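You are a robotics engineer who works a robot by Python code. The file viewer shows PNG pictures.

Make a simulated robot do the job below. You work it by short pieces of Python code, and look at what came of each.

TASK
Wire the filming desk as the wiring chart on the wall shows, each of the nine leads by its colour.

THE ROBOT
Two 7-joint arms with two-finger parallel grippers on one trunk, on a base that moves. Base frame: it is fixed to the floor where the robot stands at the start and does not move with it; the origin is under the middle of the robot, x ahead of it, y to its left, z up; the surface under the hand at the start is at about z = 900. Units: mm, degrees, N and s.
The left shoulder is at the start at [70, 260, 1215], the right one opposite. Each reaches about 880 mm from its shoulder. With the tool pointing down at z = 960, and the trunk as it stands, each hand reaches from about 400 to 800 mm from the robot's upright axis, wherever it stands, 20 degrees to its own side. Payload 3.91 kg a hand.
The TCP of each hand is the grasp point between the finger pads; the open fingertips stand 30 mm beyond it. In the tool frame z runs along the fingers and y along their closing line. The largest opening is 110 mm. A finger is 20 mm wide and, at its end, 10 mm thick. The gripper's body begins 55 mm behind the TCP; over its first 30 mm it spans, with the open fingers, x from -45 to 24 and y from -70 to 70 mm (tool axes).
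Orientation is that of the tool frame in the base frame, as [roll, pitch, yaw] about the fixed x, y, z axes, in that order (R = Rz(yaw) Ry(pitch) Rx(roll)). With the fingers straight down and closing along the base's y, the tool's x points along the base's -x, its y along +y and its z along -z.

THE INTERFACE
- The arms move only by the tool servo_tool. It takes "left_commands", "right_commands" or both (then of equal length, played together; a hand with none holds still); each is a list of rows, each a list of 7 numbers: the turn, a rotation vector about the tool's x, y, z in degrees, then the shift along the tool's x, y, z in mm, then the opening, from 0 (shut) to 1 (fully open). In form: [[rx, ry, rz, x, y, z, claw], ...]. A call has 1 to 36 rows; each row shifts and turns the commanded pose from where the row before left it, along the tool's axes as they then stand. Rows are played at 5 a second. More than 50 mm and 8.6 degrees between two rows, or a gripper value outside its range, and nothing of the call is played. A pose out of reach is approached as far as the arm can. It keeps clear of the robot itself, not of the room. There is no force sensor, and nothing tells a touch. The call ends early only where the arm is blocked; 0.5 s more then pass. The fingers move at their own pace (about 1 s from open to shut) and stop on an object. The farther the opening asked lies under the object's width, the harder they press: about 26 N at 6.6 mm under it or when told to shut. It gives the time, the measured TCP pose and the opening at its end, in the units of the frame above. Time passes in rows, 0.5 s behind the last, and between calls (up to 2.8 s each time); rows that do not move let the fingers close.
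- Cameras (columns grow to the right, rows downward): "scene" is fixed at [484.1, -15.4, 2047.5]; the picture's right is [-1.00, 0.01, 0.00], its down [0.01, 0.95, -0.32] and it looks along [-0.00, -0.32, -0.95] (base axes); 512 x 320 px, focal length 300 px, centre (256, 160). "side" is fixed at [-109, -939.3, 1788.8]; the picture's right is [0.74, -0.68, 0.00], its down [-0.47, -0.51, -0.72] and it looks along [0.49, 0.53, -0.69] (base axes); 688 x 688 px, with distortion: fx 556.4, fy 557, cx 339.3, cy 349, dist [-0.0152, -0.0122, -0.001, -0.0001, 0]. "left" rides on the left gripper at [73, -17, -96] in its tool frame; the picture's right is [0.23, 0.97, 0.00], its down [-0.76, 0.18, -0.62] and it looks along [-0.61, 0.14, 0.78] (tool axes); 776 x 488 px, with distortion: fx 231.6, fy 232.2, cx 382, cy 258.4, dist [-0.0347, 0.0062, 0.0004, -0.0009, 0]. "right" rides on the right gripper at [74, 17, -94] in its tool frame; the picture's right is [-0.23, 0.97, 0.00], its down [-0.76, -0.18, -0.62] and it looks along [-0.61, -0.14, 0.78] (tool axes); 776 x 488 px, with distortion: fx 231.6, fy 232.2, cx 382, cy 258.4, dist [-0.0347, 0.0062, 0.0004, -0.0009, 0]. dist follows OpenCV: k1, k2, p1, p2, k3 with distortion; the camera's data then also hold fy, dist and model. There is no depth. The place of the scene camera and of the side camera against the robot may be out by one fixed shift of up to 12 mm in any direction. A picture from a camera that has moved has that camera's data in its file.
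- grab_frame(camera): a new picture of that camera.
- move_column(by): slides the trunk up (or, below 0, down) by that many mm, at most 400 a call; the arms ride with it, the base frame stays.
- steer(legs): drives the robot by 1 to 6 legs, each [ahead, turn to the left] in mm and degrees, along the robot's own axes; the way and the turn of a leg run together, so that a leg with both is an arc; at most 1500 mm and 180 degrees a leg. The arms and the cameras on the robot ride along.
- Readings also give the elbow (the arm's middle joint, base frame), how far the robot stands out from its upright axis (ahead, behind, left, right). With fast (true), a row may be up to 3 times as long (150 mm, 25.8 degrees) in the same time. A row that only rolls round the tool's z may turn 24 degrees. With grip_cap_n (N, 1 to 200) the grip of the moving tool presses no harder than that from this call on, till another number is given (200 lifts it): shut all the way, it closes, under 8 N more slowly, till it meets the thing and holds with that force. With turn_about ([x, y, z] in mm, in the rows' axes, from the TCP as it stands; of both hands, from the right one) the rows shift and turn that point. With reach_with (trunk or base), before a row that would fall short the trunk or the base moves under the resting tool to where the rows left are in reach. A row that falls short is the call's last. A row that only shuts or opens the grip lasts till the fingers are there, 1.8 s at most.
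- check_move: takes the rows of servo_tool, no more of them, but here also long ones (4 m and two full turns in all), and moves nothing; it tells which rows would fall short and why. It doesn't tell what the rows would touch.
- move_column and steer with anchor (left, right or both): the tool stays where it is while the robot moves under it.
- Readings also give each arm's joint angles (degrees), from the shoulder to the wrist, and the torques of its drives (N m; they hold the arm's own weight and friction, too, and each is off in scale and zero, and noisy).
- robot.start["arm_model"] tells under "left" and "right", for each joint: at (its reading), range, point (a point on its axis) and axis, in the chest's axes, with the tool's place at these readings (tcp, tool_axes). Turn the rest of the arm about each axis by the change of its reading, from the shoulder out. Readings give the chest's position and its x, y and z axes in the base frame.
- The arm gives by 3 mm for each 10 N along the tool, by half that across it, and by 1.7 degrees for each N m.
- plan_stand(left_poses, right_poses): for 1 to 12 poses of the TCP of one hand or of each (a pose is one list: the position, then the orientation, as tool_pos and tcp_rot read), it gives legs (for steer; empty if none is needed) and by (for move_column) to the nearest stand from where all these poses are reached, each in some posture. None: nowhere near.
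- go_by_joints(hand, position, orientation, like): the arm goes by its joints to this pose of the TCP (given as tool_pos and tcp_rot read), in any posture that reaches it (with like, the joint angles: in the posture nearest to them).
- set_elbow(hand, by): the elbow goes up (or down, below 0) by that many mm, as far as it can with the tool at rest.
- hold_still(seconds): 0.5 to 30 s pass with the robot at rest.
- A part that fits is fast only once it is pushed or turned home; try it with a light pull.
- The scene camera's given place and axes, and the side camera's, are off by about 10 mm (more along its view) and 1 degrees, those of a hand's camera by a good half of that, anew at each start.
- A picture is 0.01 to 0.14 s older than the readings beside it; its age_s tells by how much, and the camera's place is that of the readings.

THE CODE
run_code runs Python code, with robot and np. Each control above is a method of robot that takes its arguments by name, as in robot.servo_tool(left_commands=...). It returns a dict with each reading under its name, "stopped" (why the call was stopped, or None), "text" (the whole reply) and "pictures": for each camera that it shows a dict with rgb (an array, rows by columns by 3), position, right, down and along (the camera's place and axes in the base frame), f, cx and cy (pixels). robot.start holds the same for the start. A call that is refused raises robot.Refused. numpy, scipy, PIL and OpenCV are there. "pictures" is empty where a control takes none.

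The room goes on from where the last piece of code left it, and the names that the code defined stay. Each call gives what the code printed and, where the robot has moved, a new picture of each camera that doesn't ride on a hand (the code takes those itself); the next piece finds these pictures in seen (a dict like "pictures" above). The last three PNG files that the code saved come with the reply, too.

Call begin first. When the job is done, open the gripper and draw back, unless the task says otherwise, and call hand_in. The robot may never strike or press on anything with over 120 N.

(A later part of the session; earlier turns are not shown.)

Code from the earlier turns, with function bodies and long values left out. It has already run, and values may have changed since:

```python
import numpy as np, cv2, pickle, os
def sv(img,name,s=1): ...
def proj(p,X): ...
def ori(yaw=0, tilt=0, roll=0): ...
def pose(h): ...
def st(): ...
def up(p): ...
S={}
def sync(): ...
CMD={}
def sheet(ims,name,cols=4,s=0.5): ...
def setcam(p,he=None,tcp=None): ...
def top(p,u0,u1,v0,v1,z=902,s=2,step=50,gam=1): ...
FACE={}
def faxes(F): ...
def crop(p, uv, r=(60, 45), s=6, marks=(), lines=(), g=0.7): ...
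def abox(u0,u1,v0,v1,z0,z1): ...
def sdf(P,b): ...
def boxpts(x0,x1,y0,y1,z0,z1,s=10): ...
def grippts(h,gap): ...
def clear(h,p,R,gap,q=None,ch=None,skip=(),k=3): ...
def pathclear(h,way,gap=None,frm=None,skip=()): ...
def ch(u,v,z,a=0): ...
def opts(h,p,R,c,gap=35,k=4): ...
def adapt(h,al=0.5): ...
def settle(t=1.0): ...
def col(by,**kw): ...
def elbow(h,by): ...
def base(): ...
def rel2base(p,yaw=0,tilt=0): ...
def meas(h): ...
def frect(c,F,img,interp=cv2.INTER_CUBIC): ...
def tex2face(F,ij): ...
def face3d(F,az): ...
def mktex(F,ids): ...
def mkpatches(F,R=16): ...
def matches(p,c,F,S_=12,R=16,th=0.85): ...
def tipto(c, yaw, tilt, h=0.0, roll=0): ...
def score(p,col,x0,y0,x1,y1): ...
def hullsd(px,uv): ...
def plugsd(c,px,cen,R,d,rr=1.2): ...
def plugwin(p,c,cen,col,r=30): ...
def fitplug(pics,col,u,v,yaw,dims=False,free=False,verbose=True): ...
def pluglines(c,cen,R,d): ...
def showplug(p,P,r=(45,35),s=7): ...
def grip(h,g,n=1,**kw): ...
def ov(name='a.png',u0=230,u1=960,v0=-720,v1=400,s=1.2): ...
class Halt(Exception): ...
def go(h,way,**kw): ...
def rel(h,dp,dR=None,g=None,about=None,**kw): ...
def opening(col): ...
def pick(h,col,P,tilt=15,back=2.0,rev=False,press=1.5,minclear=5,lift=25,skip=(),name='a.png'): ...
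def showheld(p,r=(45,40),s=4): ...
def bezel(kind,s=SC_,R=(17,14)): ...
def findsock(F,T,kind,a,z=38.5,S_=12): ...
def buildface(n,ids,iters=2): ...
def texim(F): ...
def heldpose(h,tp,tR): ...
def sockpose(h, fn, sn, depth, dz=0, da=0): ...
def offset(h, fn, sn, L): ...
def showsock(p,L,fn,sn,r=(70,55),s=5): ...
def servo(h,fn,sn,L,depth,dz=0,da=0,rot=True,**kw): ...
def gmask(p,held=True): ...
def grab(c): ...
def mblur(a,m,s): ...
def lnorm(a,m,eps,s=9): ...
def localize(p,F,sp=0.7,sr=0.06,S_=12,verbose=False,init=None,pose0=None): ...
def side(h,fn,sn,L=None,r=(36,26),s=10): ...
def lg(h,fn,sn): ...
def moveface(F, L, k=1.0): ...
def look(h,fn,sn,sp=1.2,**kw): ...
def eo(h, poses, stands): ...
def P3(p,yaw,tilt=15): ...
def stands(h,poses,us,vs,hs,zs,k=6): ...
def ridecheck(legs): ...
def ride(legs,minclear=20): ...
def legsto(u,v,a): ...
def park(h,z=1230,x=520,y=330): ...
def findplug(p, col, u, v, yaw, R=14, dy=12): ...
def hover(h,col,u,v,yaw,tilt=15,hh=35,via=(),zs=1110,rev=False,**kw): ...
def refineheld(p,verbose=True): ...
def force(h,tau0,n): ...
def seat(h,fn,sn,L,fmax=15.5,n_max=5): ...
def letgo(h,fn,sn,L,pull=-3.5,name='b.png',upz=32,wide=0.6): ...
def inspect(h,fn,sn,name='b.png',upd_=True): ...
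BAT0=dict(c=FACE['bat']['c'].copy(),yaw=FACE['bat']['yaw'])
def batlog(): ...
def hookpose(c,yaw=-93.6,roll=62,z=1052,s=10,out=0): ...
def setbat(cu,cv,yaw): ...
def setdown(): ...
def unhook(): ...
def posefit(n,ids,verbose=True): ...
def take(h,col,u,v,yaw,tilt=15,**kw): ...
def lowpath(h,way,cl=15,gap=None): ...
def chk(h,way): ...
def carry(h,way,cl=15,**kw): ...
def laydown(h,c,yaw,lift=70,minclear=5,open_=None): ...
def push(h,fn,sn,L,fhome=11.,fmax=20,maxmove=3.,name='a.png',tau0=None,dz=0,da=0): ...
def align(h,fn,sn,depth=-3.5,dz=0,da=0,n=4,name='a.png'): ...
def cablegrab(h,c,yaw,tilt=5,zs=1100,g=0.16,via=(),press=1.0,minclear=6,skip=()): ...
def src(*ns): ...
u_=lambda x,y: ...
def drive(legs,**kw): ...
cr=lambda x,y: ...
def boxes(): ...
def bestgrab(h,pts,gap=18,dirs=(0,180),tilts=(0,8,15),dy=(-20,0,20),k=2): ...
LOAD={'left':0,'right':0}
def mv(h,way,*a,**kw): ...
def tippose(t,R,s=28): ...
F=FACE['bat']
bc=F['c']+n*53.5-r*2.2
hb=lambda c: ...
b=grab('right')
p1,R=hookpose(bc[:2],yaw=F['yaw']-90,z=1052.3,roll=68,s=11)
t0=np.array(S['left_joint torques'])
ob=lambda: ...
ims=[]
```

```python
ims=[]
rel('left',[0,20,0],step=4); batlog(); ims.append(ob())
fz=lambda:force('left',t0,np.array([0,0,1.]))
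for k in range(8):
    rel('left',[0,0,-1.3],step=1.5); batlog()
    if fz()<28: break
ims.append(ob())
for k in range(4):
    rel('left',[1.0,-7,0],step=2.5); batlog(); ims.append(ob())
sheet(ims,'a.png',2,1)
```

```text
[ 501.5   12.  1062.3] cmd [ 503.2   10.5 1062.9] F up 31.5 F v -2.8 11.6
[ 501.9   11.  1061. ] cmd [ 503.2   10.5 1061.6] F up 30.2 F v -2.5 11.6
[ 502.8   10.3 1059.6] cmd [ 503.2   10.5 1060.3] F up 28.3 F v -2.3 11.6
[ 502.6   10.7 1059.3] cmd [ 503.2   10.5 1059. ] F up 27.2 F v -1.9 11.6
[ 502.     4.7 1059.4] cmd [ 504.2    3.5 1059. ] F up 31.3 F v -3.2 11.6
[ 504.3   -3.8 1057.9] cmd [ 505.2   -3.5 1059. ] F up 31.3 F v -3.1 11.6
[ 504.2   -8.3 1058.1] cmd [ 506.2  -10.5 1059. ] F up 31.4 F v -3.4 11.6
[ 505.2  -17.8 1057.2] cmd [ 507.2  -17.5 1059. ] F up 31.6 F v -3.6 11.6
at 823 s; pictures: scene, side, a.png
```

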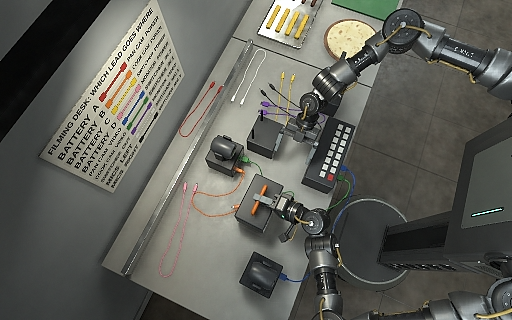

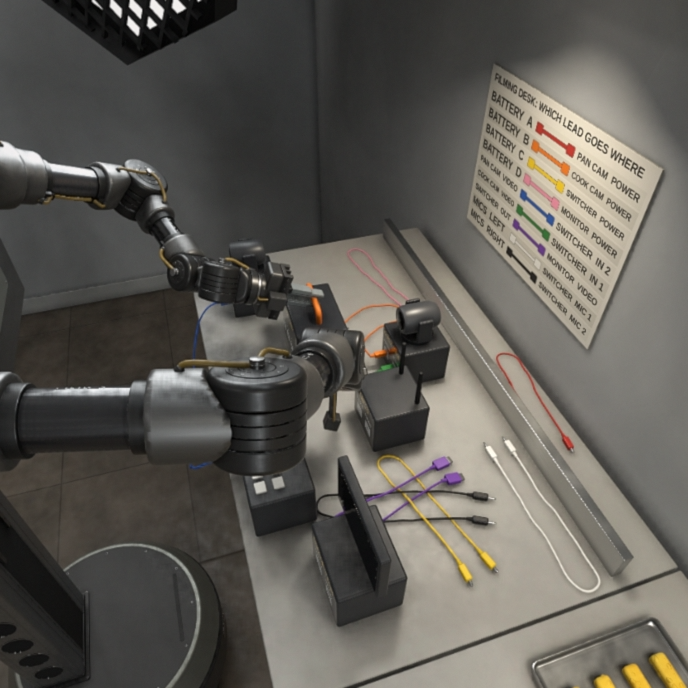

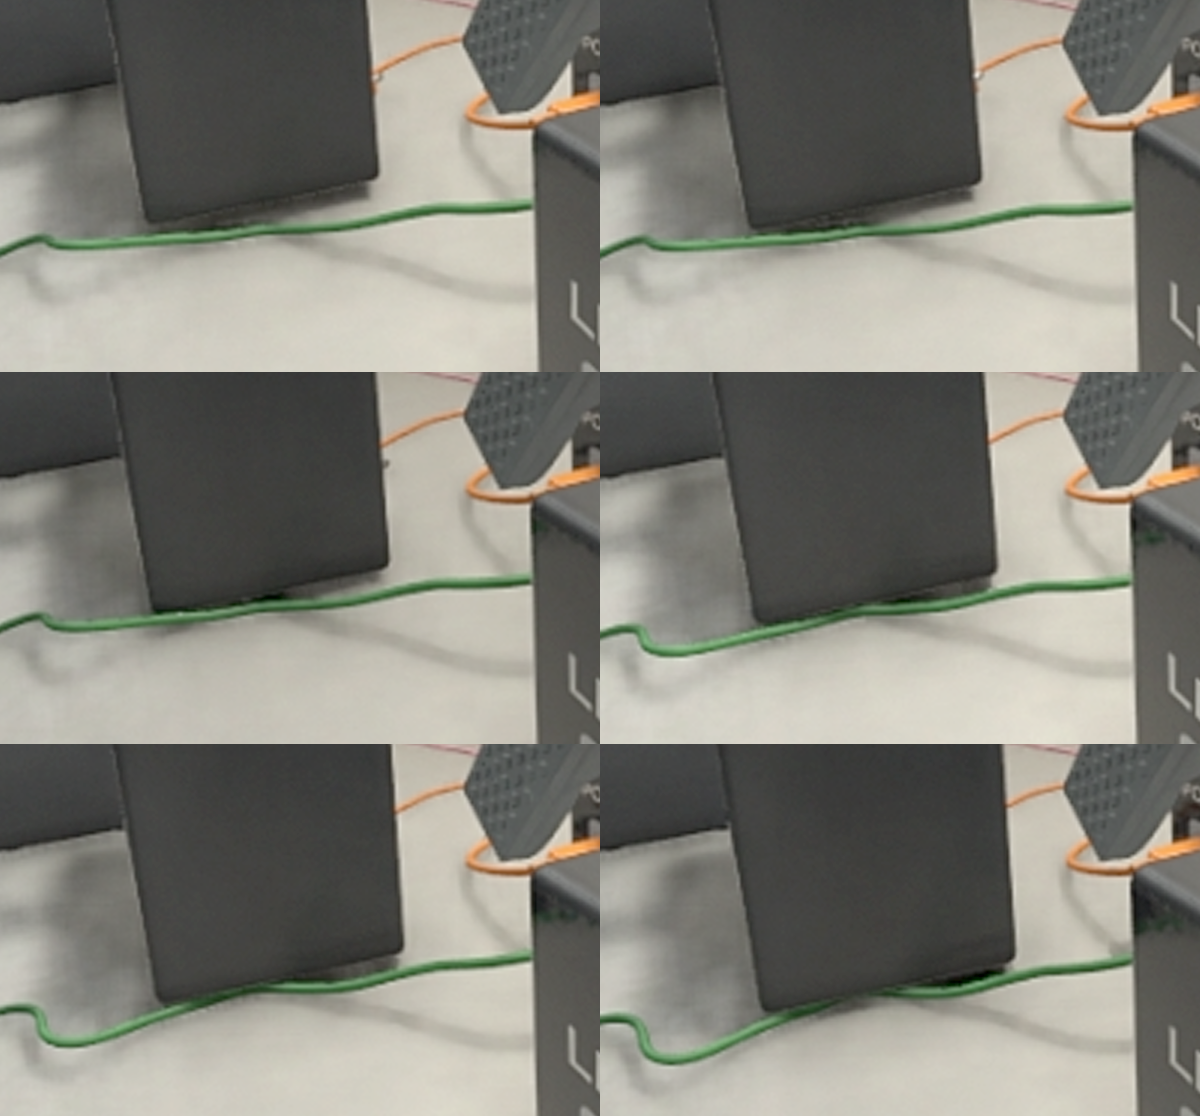

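```python
ims=[]
ob=lambda:(lambda b:crop(b,proj(setcam(b),[520,-100,905]),(75,35),4,g=0.5))(grab('right'))
rel('left',[0,27,0],step=4); batlog(); ims.append(ob())
for k in range(8):
    rel('left',[0,0,-1.3],step=1.5); batlog()
    if fz()<23: break
ims.append(ob())
for k in range(4):
    rel('left',[0.5,-7,0],step=2.5); batlog(); ims.append(ob())
sheet(ims,'a.png',2,1)
```

```text
[ 506.2    9.7 1058.3] cmd [ 507.2    9.5 1059. ] F up 31.5 F v -2.9 11.6
[ 506.1    9.7 1057.3] cmd [ 507.2    9.5 1057.7] F up 31.1 F v -2.0 11.6
[ 506.     9.8 1057.3] cmd [ 507.2    9.5 1056.4] F up 28.5 F v -1.0 11.6
[ 505.9    9.5 1057.1] cmd [ 507.2    9.5 1055.1] F up 27.5 F v -0.0 11.6
[ 505.6    8.9 1057.9] cmd [ 507.2    9.5 1053.8] F up 25.8 F v -0.1 11.6
[ 505.6    8.6 1057.8] cmd [ 507.2    9.5 1052.5] F up 24.7 F v 0.5 11.6
[ 503.     6.6 1056.3] cmd [ 507.2    9.5 1051.2] F up 22.8 F v 1.0 11.6
[ 503.1    6.2 1056.2] cmd [ 507.7    2.5 1051.2] F up 21.4 F v -5.3 11.6
[ 506.1   -0.  1056.3] cmd [ 508.2   -4.5 1051.2] F up 20.7 F v -7.8 11.6
[ 505.7   -5.8 1056.1] cmd [ 508.7  -11.5 1051.2] F up 21.6 F v -7.8 11.6
[ 507.9  -11.9 1055.8] cmd [ 509.2  -18.5 1051.2] F up 21.6 F v -9.0 11.6
at 831 s; pictures: scene, side, a.png
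```

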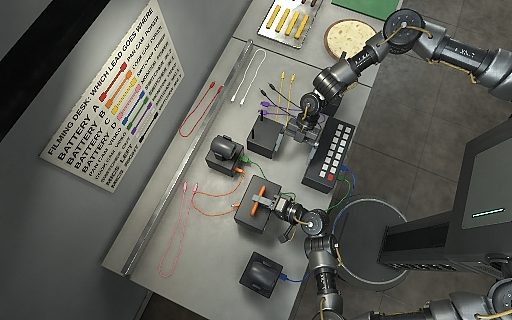

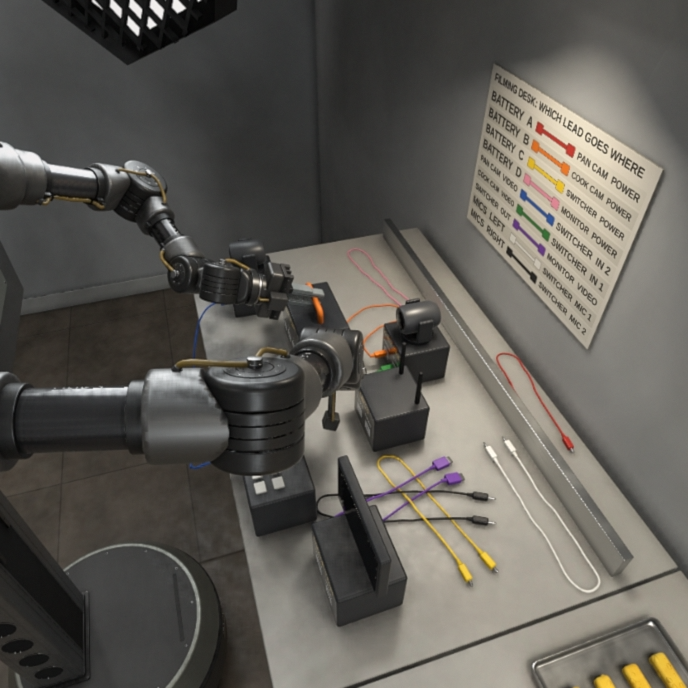

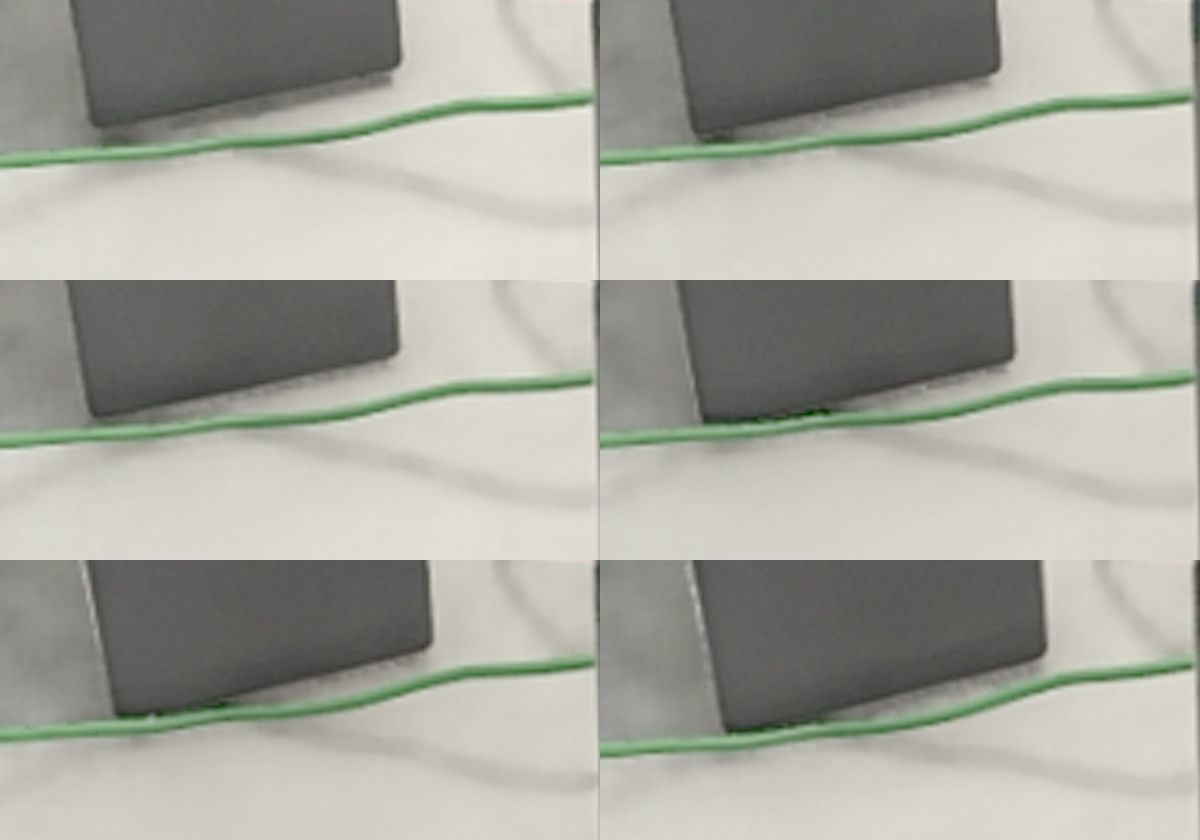

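```python
ims=[]
ob=lambda:(lambda b:crop(b,proj(setcam(b),[520,-140,925]),(110,60),2.7,g=0.5))(grab('right'))
for k in range(8):
    rel('left',[1.3,-7.5,0.3],step=2.5); batlog()
    if k%2: ims.append(ob())
    if abs(force('left',t0,np.array([0,1.,0])))>14: break
sheet(ims,'a.png',2,1)
```

```text
[ 507.6  -20.7 1056.3] cmd [ 510.5  -26.  1051.5] F up 21.3 F v -9.7 11.6
[ 510.   -28.  1056.2] cmd [ 511.8  -33.5 1051.8] F up 21.1 F v -8.2 11.6
[ 511.7  -34.5 1056.6] cmd [ 513.1  -41.  1052.1] F up 20.7 F v -10.4 11.6
[ 512.3  -42.6 1056.3] cmd [ 514.4  -48.5 1052.4] F up 19.9 F v -10.7 11.6
[ 514.7  -50.3 1057.1] cmd [ 515.7  -56.  1052.7] F up 21.9 F v -9.9 11.6
[ 515.8  -58.2 1057.3] cmd [ 517.   -63.5 1053. ] F up 21.0 F v -10.1 11.6
[ 516.7  -66.  1057.1] cmd [ 518.3  -71.  1053.3] F up 21.8 F v -11.1 11.6
[ 518.6  -74.8 1057.7] cmd [ 519.6  -78.5 1053.6] F up 22.4 F v -10.7 11.6
at 841 s; pictures: scene, side, a.png
```

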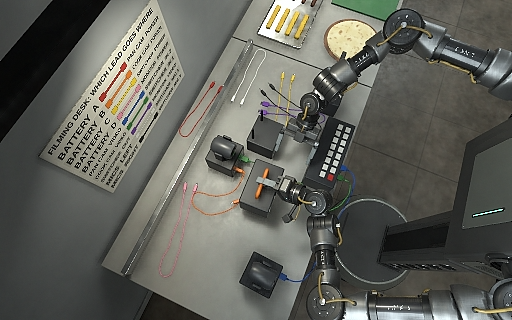

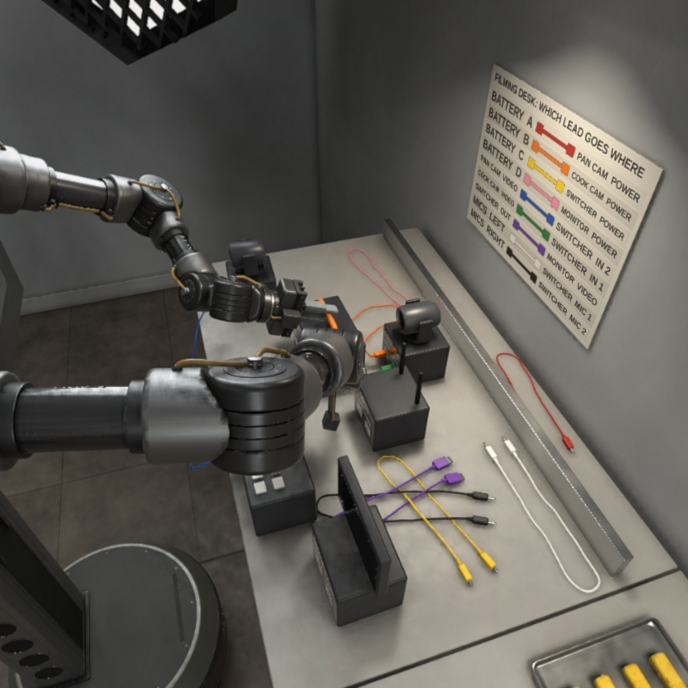

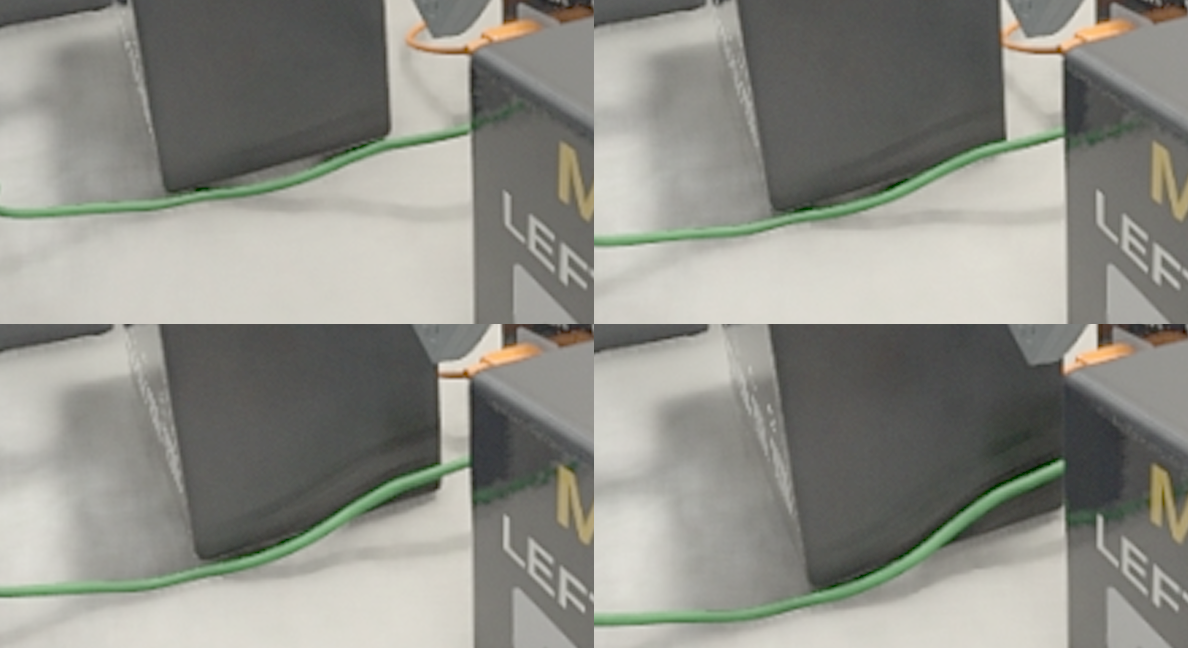

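```python
rel('left',[0,7,0],step=3); batlog()
setdown(); unhook(); LOAD['left']=0; sync()
setbat(529,-73,-3.3)
go('right',[([470,-330,1130],ori(60,15)),([420,-480,1240],ori(20,5))],step=35)
a=grab('left'); L=localize(a,FACE['bat'],4,sy=3,S_=24,verbose=True); sv(up(a),'a.png',1.2)
```

```text
[ 519.9  -70.7 1055.9] cmd [ 519.6  -71.5 1053.6] F up 20.6 F v -6.0 11.6
[ 519.9  -70.7 1055.8] cmd [ 519.6  -71.5 1050.6] F up 9.3 F v -3.1 11.6
[ 519.8  -70.8 1055.7] cmd [ 519.6  -71.5 1047.6] F up 1.1 F v -2.8 11.6
[ 517.9  -72.7 1052.4] cmd [ 519.6  -71.5 1052.6] F up -2.2 F v -0.8 21.1
[ 519.2  -71.4 1052.3] cmd [ 519.6  -71.5 1056.5] F up -0.0 F v -0.5 21.7
[ 481.6  -75.4 1069.8] cmd [ 482.5  -75.5 1071.5] F up -0.1 F v -2.1 21.7
right at [ 420.6 -477.6 1241.4] err [0.6 2.4 1.4] [0.1 0.  0.2] gap 110.0
loc n 343 med 0.66 d [-0.17  5.12 -0.73] [ 0.01  0.01 -0.    5.09] sd [0.09 0.09 0.08 0.07]
at 850 s; pictures: scene, side, a.png
```

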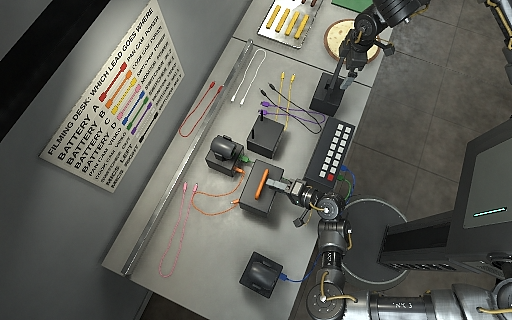

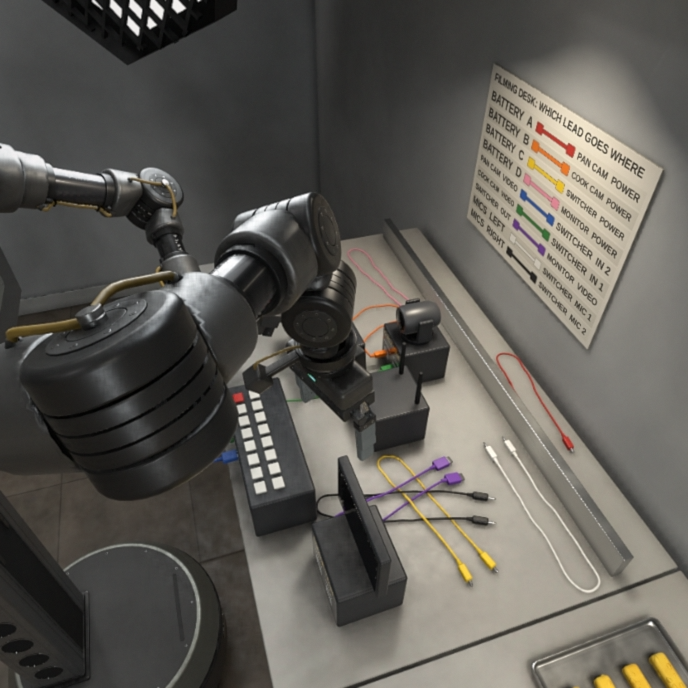

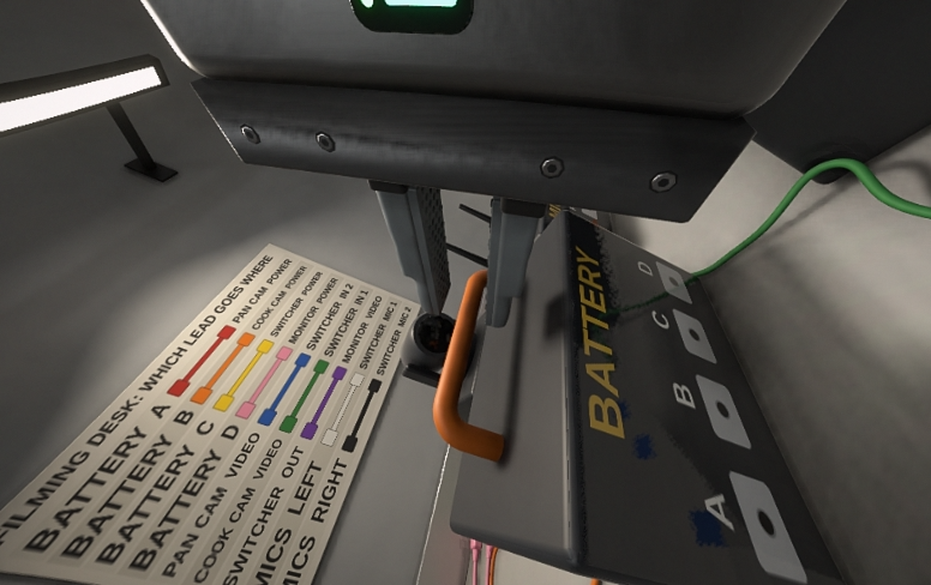

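```python
moveface(FACE['bat'],L); F=FACE['bat']; n,r=faxes(F); print('centre',F['c']+n*53.5-r*2.2, BAT0['c'],BAT0['yaw'])
go('left',[([450,-50,1095],ori(-90,0,55)),([450,0,1100],ori(-85,0,25)),([460,20,1100],ori(-60,5,0))],step=25,minclear=8); st()
go('left',[([580,60,1090],ori(-15,0),1.0)],step=30); a=grab('left'); sv(top(a,440,850,-220,300,s=2),'a.png')
```

```text
face [475.7 -77.2 900. ] 1.79
centre [529.11501199 -73.3348876  900.        ] [493.47121072 -90.         900.        ] -3.649248275152321
left at [ 460.4   19.8 1098.1] err [ 0.4 -0.2 -1.9] [-0.  -0.1  0.3] gap 21.7
left [ 460.4   19.8 1098.1] ytr [-59.7   5.1   0.1] gap 21.7 q [96.0, 28.3, -107.9, 85.0, -70.3, 6.8, 87.2] elb [ 284.  203. 1416.]
right [ 421.3 -478.1 1241.8] ytr [19.9  4.9  0. ] gap 110.0 q [119.0, 34.0, -115.4, 101.6, -73.5, 18.1, 136.3] elb [ 239. -659. 1539.]
base [-127. -211.] 0.3 chest z 1392.0 t 855.5 None
NOT MOVED, clearance [(8, 'bathandle', 'finger')]
Traceback (most recent call last):
  File "code174", line 3, in <module>
    go('left',[([580,60,1090],ori(-15,0),1.0)],step=30); a=grab('left'); sv(top(a,440,850,-220,300,s=2),'a.png')
    ~~^^^^^^^^^^^^^^^^^^^^^^^^^^^^^^^^^^^^^^^^^^^^^^^^^
  File "code49", line 5, in go
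    if not _go(h,way,**kw): raise Halt('move not made or stopped')
                            ^^^^^^^^^^^^^^^^^^^^^^^^^^^^^^^^^^^^^^
Halt: move not made or stopped
at 856 s; pictures: scene, side
```

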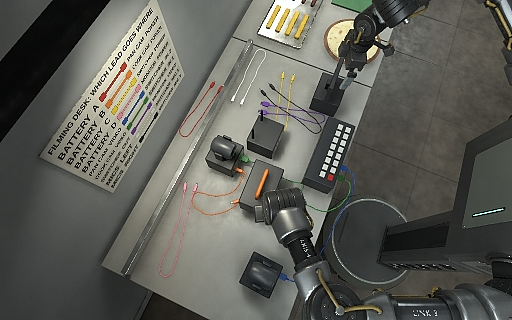

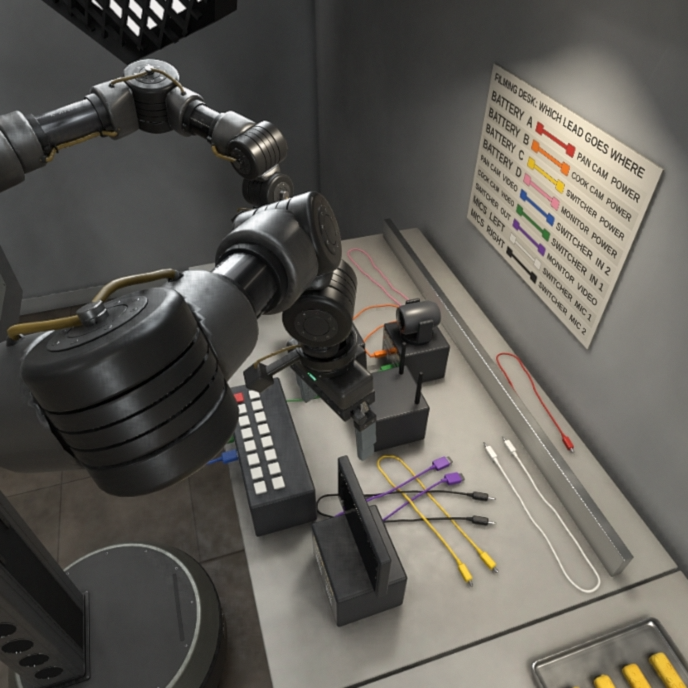

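```python
go('left',[([590,60,1110],ori(-15,0),1.0)],step=30); a=grab('left'); sv(top(a,440,850,-220,300,s=2),'a.png')
```

```text
NOT MOVED left hand would fall short: row 1 (row 1: joint 3 at its end (1 is at the shoulder); short by 8.0 mm and 2.0 degrees; another posture of the arm reaches the last pose; with reach_with the robot looks for a place from which the rows are in reach)
Traceback (most recent call last):
  File "code175", line 1, in <module>
    go('left',[([590,60,1110],ori(-15,0),1.0)],step=30); a=grab('left'); sv(top(a,440,850,-220,300,s=2),'a.png')
    ~~^^^^^^^^^^^^^^^^^^^^^^^^^^^^^^^^^^^^^^^^^^^^^^^^^
  File "code49", line 5, in go
    if not _go(h,way,**kw): raise Halt('move not made or stopped')
                            ^^^^^^^^^^^^^^^^^^^^^^^^^^^^^^^^^^^^^^
Halt: move not made or stopped
at 856 s; pictures: scene, side
```

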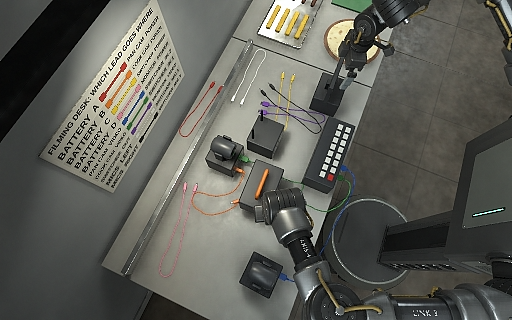

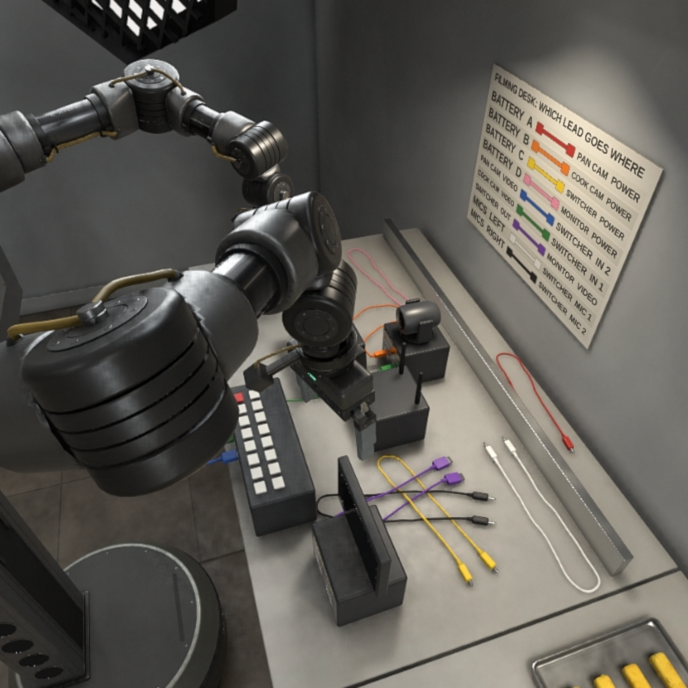

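```python
go('left',[([500,70,1100],ori(-30,10)),([560,90,1050],ori(-15,12),1.0)],step=30); a=grab('left'); sv(top(a,440,850,-220,300,s=2),'a.png')
```

```text
left at [ 558.7   89.5 1049.1] err [-1.3 -0.5 -0.9] [-0.4  0.2  0.3] gap 110.0
at 858 s; pictures: scene, side, a.png
```

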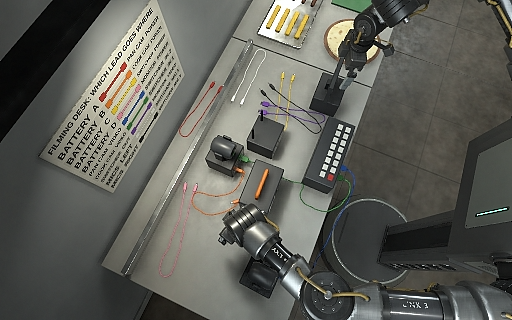

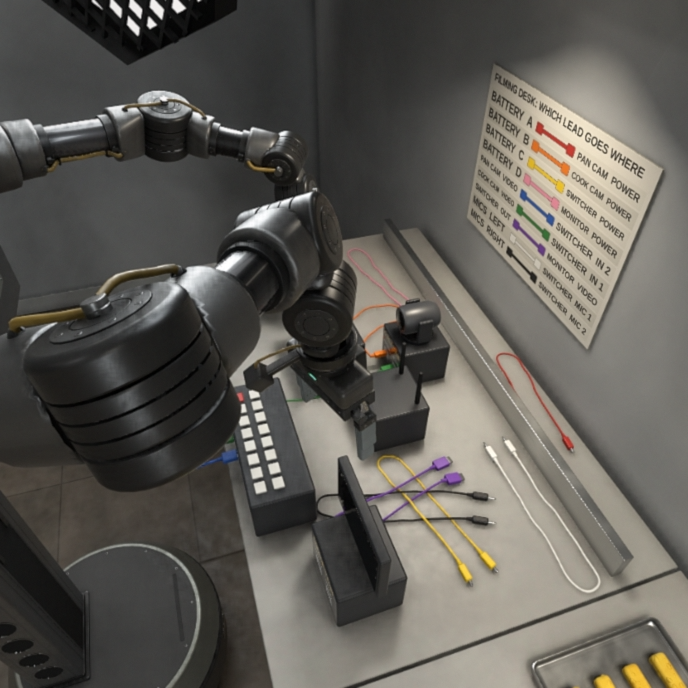

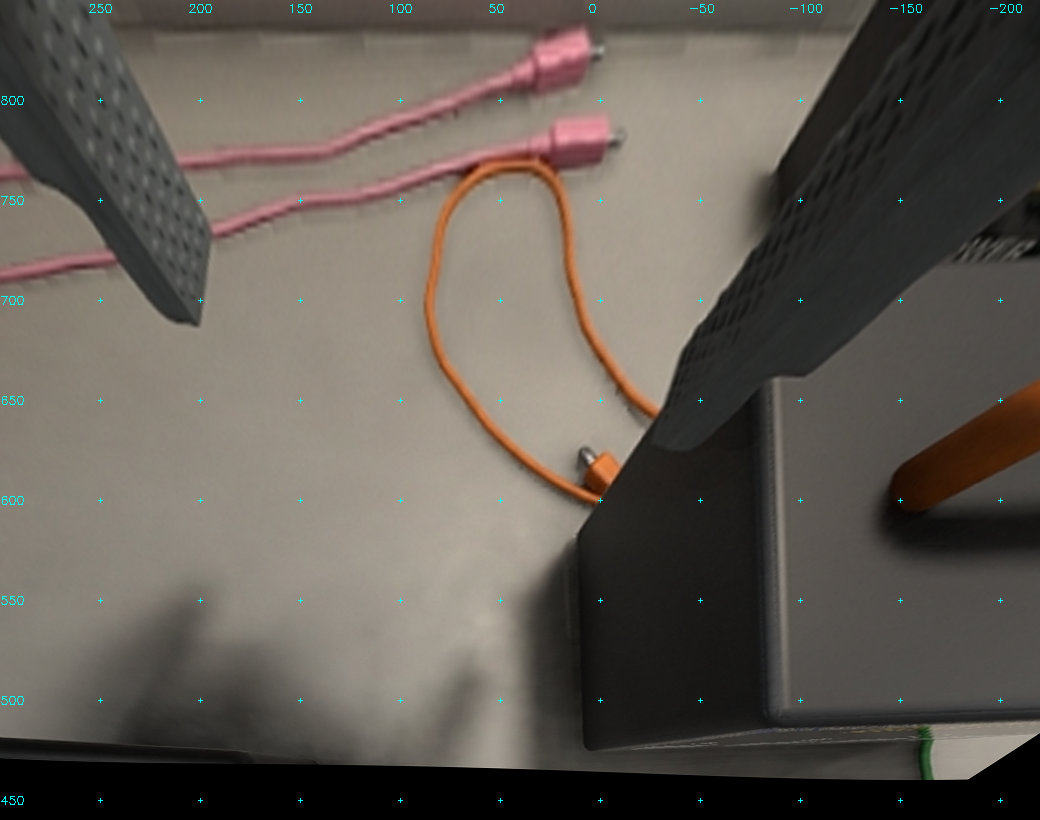

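```python
print(face3d(F,F['sock']['B']))
for tl in (12,15,18,20):
    R=ori(1.8,tl); p=face3d(F,F['sock']['B'])-[15.5,0,0]-R[:,2]*27; print(tl,clear('left',p,R,22))
bestgrab('left',[(610,25),(625,43),(640,56),(660,72),(680,82),(700,85)],dirs=(-180,0),tilts=(-8,0,8),k=4)
stands('left',[P3(tipto((645,60),-140,0,0)[0],-140,0),P3(tipto((645,60),-140,0,120)[0],-140,0),P3(tipto((590,190),-90,0,0)[0],-90,0),P3(tipto((595,100),-90,17,0)[0],-90,17),P3((430,-55,964),1.8,17),P3((430,-55,1050),1.8,17)],[-130,-100,-70,-40,-10],[-300,-260,-217,-180],[-10,0,10],[1300,1350,1400],k=6)
```

```text
[475.02257809 -55.16114059 938.44724553]
12 [(5, 'bat', 'bump'), (34, 'bathandle', 'bump'), (49, 'sw', 'body')]
15 [(5, 'bat', 'finger'), (38, 'bathandle', 'bump'), (47, 'sw', 'body')]
18 [(5, 'bat', 'finger'), (43, 'bathandle', 'bump'), (46, 'sw', 'body')]
20 [(5, 'bat', 'finger'), (45, 'sw', 'body'), (46, 'bathandle', 'bump')]
[625.  43.] 46 [((21, 'bat', 'bump'), -134, 8), ((21, 'bat', 'bump'), -154, 8), ((19, 'bat', 'camera'), 66, -8), ((14, 'bat', 'bump'), -114, 8)]
[640.  56.] 40 [((42, 'bat', 'bump'), -140, 8), ((38, 'bat', 'bump'), -160, 8), ((36, 'bat', 'bump'), -120, 8), ((30, 'bat', 'bump'), -140, 0)]
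[660.  72.] 33 [((67, 'bat', 'bump'), -147, 8), ((63, 'bat', 'bump'), -127, 8), ((58, 'bat', 'bump'), -167, 8), ((55, 'bat', 'bump'), -147, 0)]
[680.  82.] 18 [((82, 'rail', 'body'), -142, 8), ((78, 'bat', 'bump'), -142, 0), ((72, 'bat', 'bump'), -162, 0), ((71, 'rail', 'camera'), -162, 8)]
(-130, -300, -10, 1300) [-1. -1. -1.  1.  8.  2.] [  81   15 -146    8  -37   67   -4]
(-130, -300, -10, 1350) [-1. -1. -1. -1. 13.  5.] [  69   15 -146    3  -10   77   20]
(-130, -300, -10, 1400) [-1. -1. -1. -1. 20.  9.] [  68   17 -146    3   -3   69   27]
(-130, -300, 0, 1300) [-1. -1. -1. -1. 13.  7.] [  80    7 -146    3   -4   77   28]
(-130, -300, 0, 1350) [-1. -1. -1. -1. 18. 10.] [  75    7 -146    3   -2   73   29]
(-130, -300, 0, 1400) [-1. -1. -1. -1. 24. 14.] [  78   11 -146   23  -12   60   20]
at 858 s; pictures: none, as the robot has not moved
```

```python
print(clear('left',*tipto((655,68),-140,-12,0),20),clear('left',*tipto((560,100),-100,17,0),22))
stands('left',[P3(tipto((655,68),-140,-12,0)[0],-140,-12),P3(tipto((655,68),-140,-12,100)[0],-140,-12),P3(tipto((570,190),-100,-5,0)[0],-100,-5),P3(tipto((580,100),-100,15,0)[0],-100,15),P3((430,-55,964),1.8,15),P3((430,-55,1050),1.8,15)],[-100,-70,-40,-10,20],[-300,-260,-217,-180,-140],[-10,0,10],[1300,1350,1400],k=6)
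```

```text
[(24, 'bat', 'bump'), (60, 'bathandle', 'wrist'), (68, 'cook', 'body')] [(28, 'pan', 'body'), (38, 'panhead', 'body'), (65, 'bat', 'bump')]
(-100, -300, -10, 1300) [22. 16. 19. 19.  3. -1.] [ 103   50 -106  125  -79  -12  171]
(-100, -300, -10, 1350) [20. 19. 23. 15.  9. -1.] [  93   51 -104  122  -77  -19  171]
(-100, -300, -10, 1400) [-1. 22. 17.  7. 16.  5.] [  72   17 -146   14  -39   37   -8]
(-100, -300, 0, 1300) [-1. -1.  2. -1.  8.  3.] [  79    2 -146    5  -45   51  -11]
(-100, -300, 0, 1350) [-1. -1. -1. -1. 13.  6.] [  77    3 -146    8  -38   49   -4]
(-100, -300, 0, 1400) [-1. -1. -1. -1. 20.  9.] [  73    4 -146    8  -26   51    9]
at 858 s; pictures: none, as the robot has not moved
```

```python
stands('left',[P3(tipto((655,68),-140,-12,0)[0],-140,-12),P3(tipto((655,68),-140,-12,100)[0],-140,-12),P3(tipto((570,190),-100,-5,0)[0],-100,-5),P3(tipto((580,100),-100,15,0)[0],-100,15)],[-50,-20,10],[-211],[-10,-5,0],[1350,1392],k=4)
go('left',[([500,60,1130],ori(-60,0),0.3)],step=30)
ride([[110,0],[0,-7]])
ims=cablegrab('left',(655,68),-140,tilt=-10,zs=1060,g=0.2,via=[([630,60,1110],ori(-110,-5))])
sheet(ims,'b.png',3,1)
go('left',[([655,72,940],ori(-140,-10)),([630,130,940],ori(-120,-8)),([610,190,940],ori(-100,-5))],step=10,al=0)
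a=grab('left'); sv(up(a),'a.png',1.2)
```

```text
(10, -211, 0, 1392) [24. 20. 24. 30.] [  92   21 -119   71  -64   -2    2]
(-20, -211, -5, 1392) [25. 20. 24. 31.] [  91   26 -119   68  -64   -1   -1]
(10, -211, -5, 1392) [24. 20. 24. 31.] [  93   30 -119   79  -64   -4    5]
(-50, -211, -10, 1392) [26. 20. 25. 31.] [  91   31 -118   65  -64    0   -4]
left at [ 500.9   60.5 1131.3] err [0.9 0.5 1.3] [ 0.  -0.1 -0.4] gap 33.4
base [ -16. -215.] -6.8 None
left at [652.7  65.4 956.3] err [1.2 0.3 0. ] [0.  0.1 0.1] gap 22.2
gap 3.0
left at [609.4 189.8 941.3] err [-0.6 -0.2  1.3] [-0.  -0.1 -0.2] gap 3.0
at 873 s; pictures: scene, side, b.png, a.png
```

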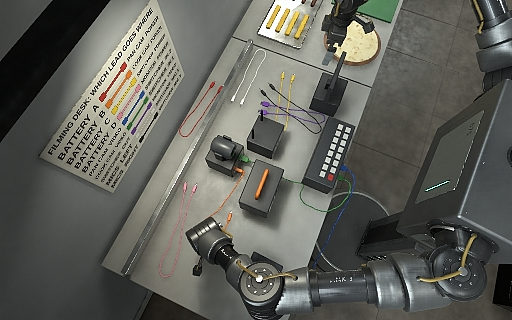

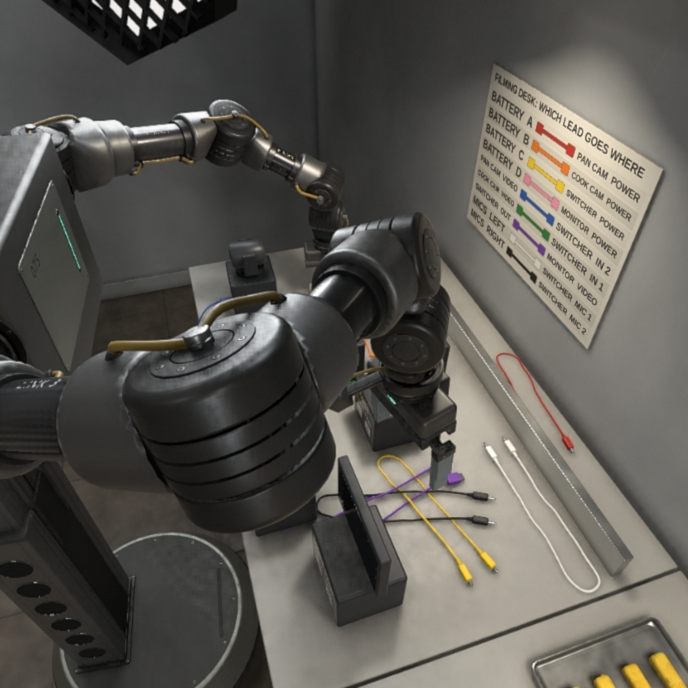

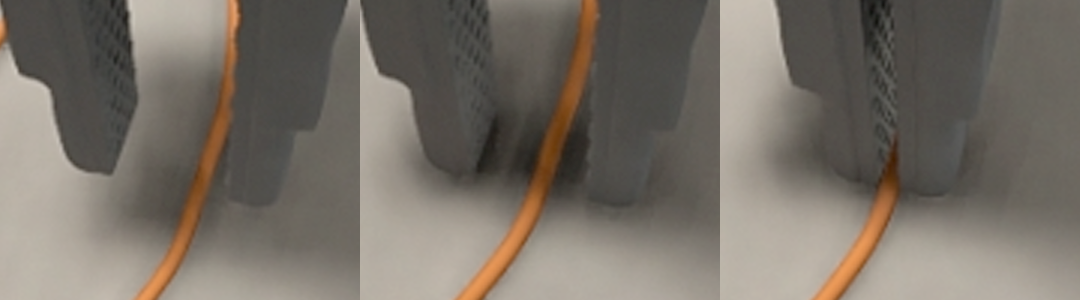

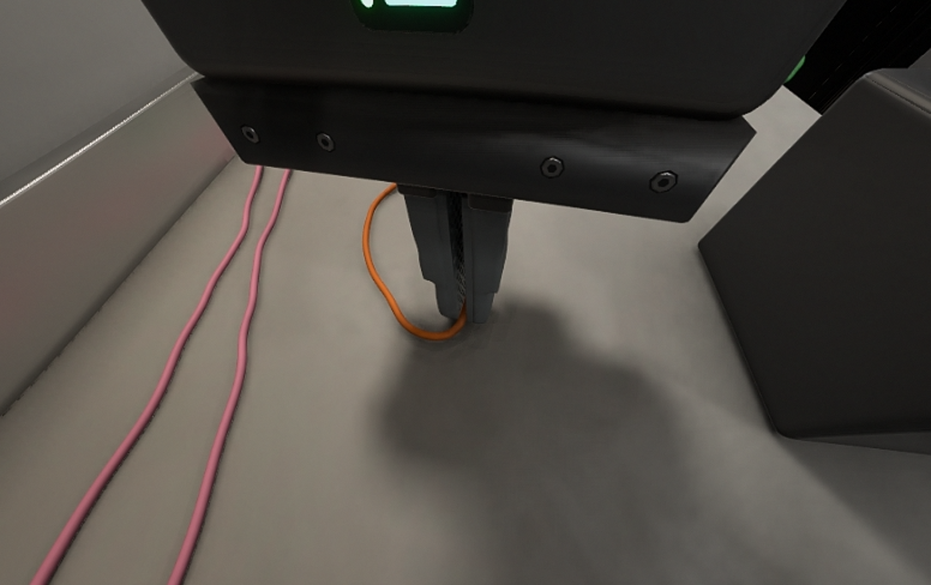

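```python
rel('left',[0,0,-7],step=7); grip('left',0.2); go('left',[([608,185,990],ori(-100,-5)),([600,90,1050],ori(-95,5),0.8)],step=25); a=grab('left'); sv(top(a,480,800,-150,250,s=2.2),'a.png')
```

```text
left at [ 598.2   91.1 1051. ] err [-1.8  1.1  1. ] [ 0.3 -0.1 -0.2] gap 88.2
at 877 s; pictures: scene, side, a.png
```

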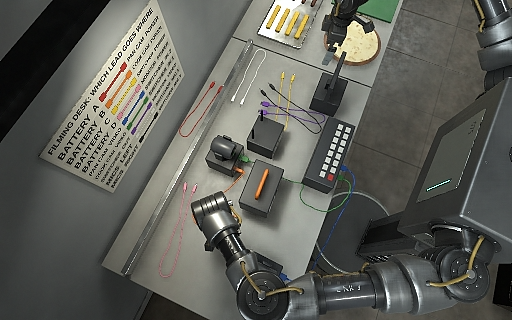

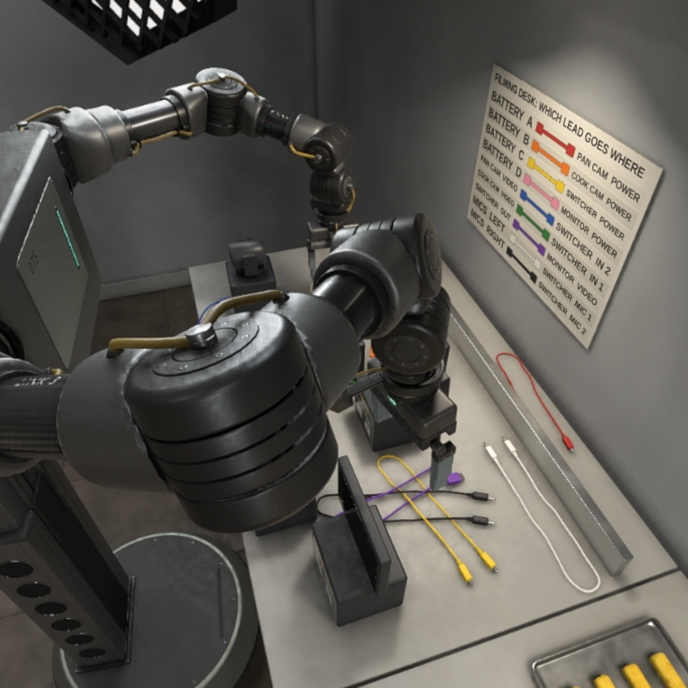

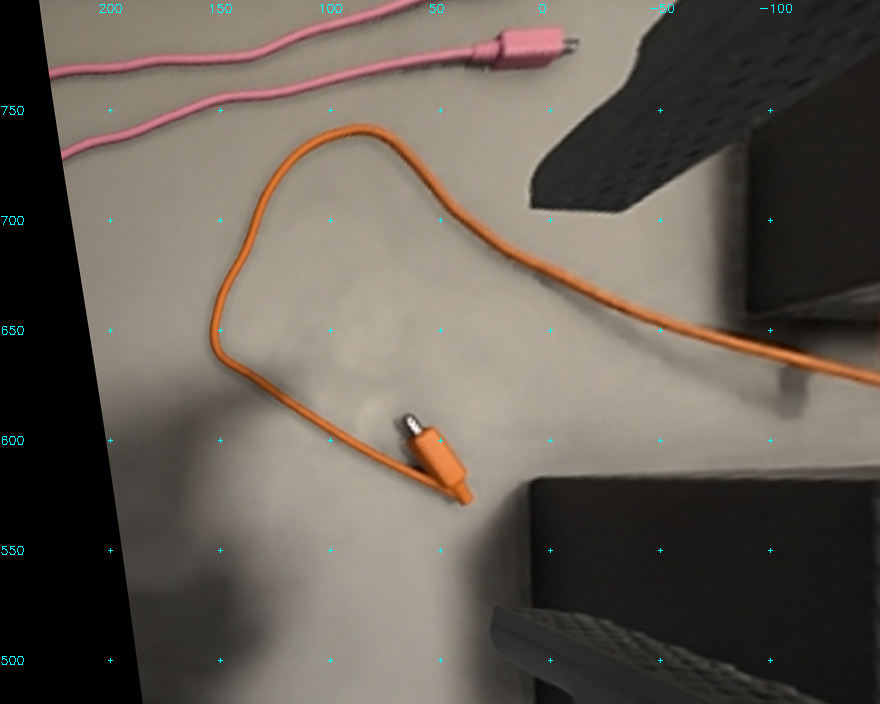

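```python
ims=cablegrab('left',(614,106),-121,tilt=0,zs=1020,g=0.17)
go('left',[([610,112,934],ori(-121,0)),([590,160,934],ori(-130,0)),([580,215,934],ori(-138,0))],step=8,al=0,quiet=True); settle(1)
b=grab('scene'); i1=top(b,480,800,-50,300,s=1.6)
go('left',[([585,200,932],ori(-135,0))],step=8,al=0,quiet=True); settle(2)
grip('left',0.17); go('left',[([585,195,990],ori(-130,0)),([590,110,1050],ori(-95,5),0.8)],step=25); a=grab('left'); sheet([i1,top(a,480,800,-100,250,s=1.6)],'a.png',2,1)
```

```text
left at [610.9 104.9 955.5] err [-3.1 -1.1  0.5] [-0.  -0.  -0.2] gap 18.8
gap 2.9
left at [ 591.4  110.7 1051.3] err [1.4 0.7 1.3] [-0.1  0.1 -0.1] gap 88.5
at 891 s; pictures: scene, side, a.png
```

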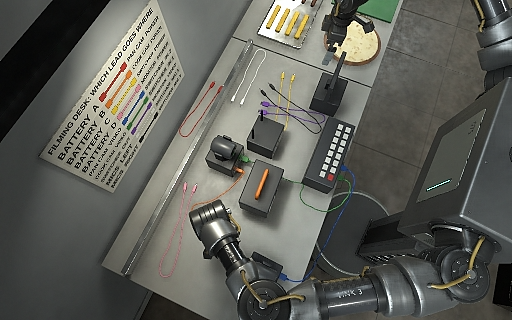

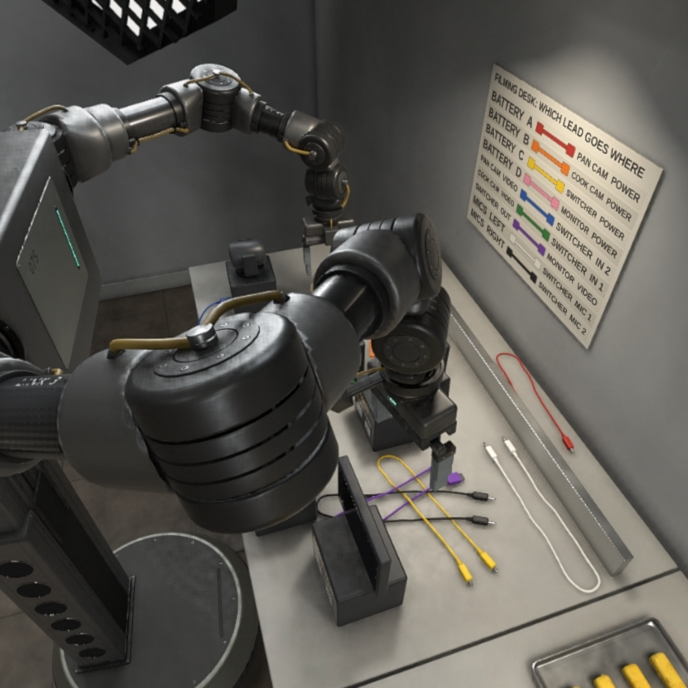

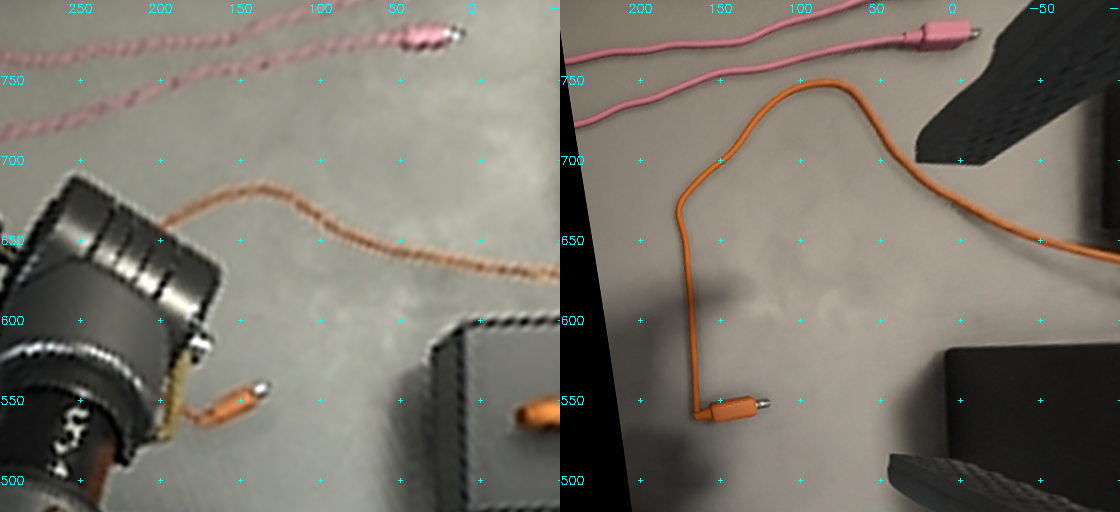

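```python
P=findplug(a,'orange',545,141,-81)
for y in (-81,-90,-100):
    for tl in (15,5,-10,-20): print(y,tl,clear('left',*tipto(P['c'][:2],y,tl,0),23,k=2))
```

```text
orange plug [544.99 143.3  -80.15] rms 0.22 n 652
-81 15 [(-2, 'pan', 'body'), (4, 'panhead', 'body')]
-81 5 [(2, 'pan', 'body'), (9, 'panhead', 'body')]
-81 -10 [(6, 'pan', 'body'), (18, 'panhead', 'body')]
-81 -20 [(14, 'pan', 'body'), (29, 'panhead', 'body')]
-90 15 [(4, 'pan', 'body'), (13, 'panhead', 'body')]
-90 5 [(5, 'pan', 'body'), (14, 'panhead', 'body')]
-90 -10 [(6, 'pan', 'body'), (16, 'panhead', 'body')]
-90 -20 [(7, 'pan', 'body'), (21, 'panhead', 'body')]
-100 15 [(7, 'pan', 'body'), (16, 'panhead', 'body')]
-100 5 [(6, 'pan', 'body'), (16, 'panhead', 'body')]
-100 -10 [(6, 'pan', 'body'), (16, 'panhead', 'body')]
-100 -20 [(6, 'pan', 'body'), (16, 'panhead', 'body')]
at 891 s; pictures: none, as the robot has not moved
```

```python
p,R=tipto((552,141),-88,15,1.0)
go('left',[(p+[6,0,100],R,0.3),(p+[0,0,25],R),(p,R,None,8)],minclear=6,step=25)
print(grip('left',0)); rel('left',[16,-10,0],step=6); settle(1); grip('left',opening('orange')); rel('left',[0,0,33],step=15)
a=grab('left'); P=findplug(a,'orange',568,131,-88)
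b,c=take('left','orange',*P['c'][:2],P['yaw'],tilt=15,zs=CMD['left'][0][2],minclear=6)
```

```text
left at [551.7 148.8 932.2] err [-0.   0.7 -0.4] [0.1 0.  0.2] gap 32.9
10.8
left at [570.8 137.5 930.9] err [ 3.1 -0.9 -1.5] [-0.  -0.   0.1] gap 23.3
orange plug [570.87 133.86 -87.77] rms 0.25 n 673
left at [570.8 140.9 966.4] err [ 0.2  0.3 -0.2] [-0.   0.1 -0.1] gap 23.3
orange plug [570.42 134.1  -88.02] rms 0.24 n 663
orange plug [570.42 134.09 -88.01] rms 0.24 n 661
orange plug [571.24 134.39 -87.79] rms 0.27 n 663
left at [570.4 144.1 931.6] err [ 2.3 -1.6  1.5] [ 0.1  0.  -0.1] gap 23.2
gap 10.9 TCP z 931.5 expected 931.6 pitch 14.9
in grip: along,left [1.59 0.47] rms 0.34 203
at 903 s; pictures: scene, side, a.png
```

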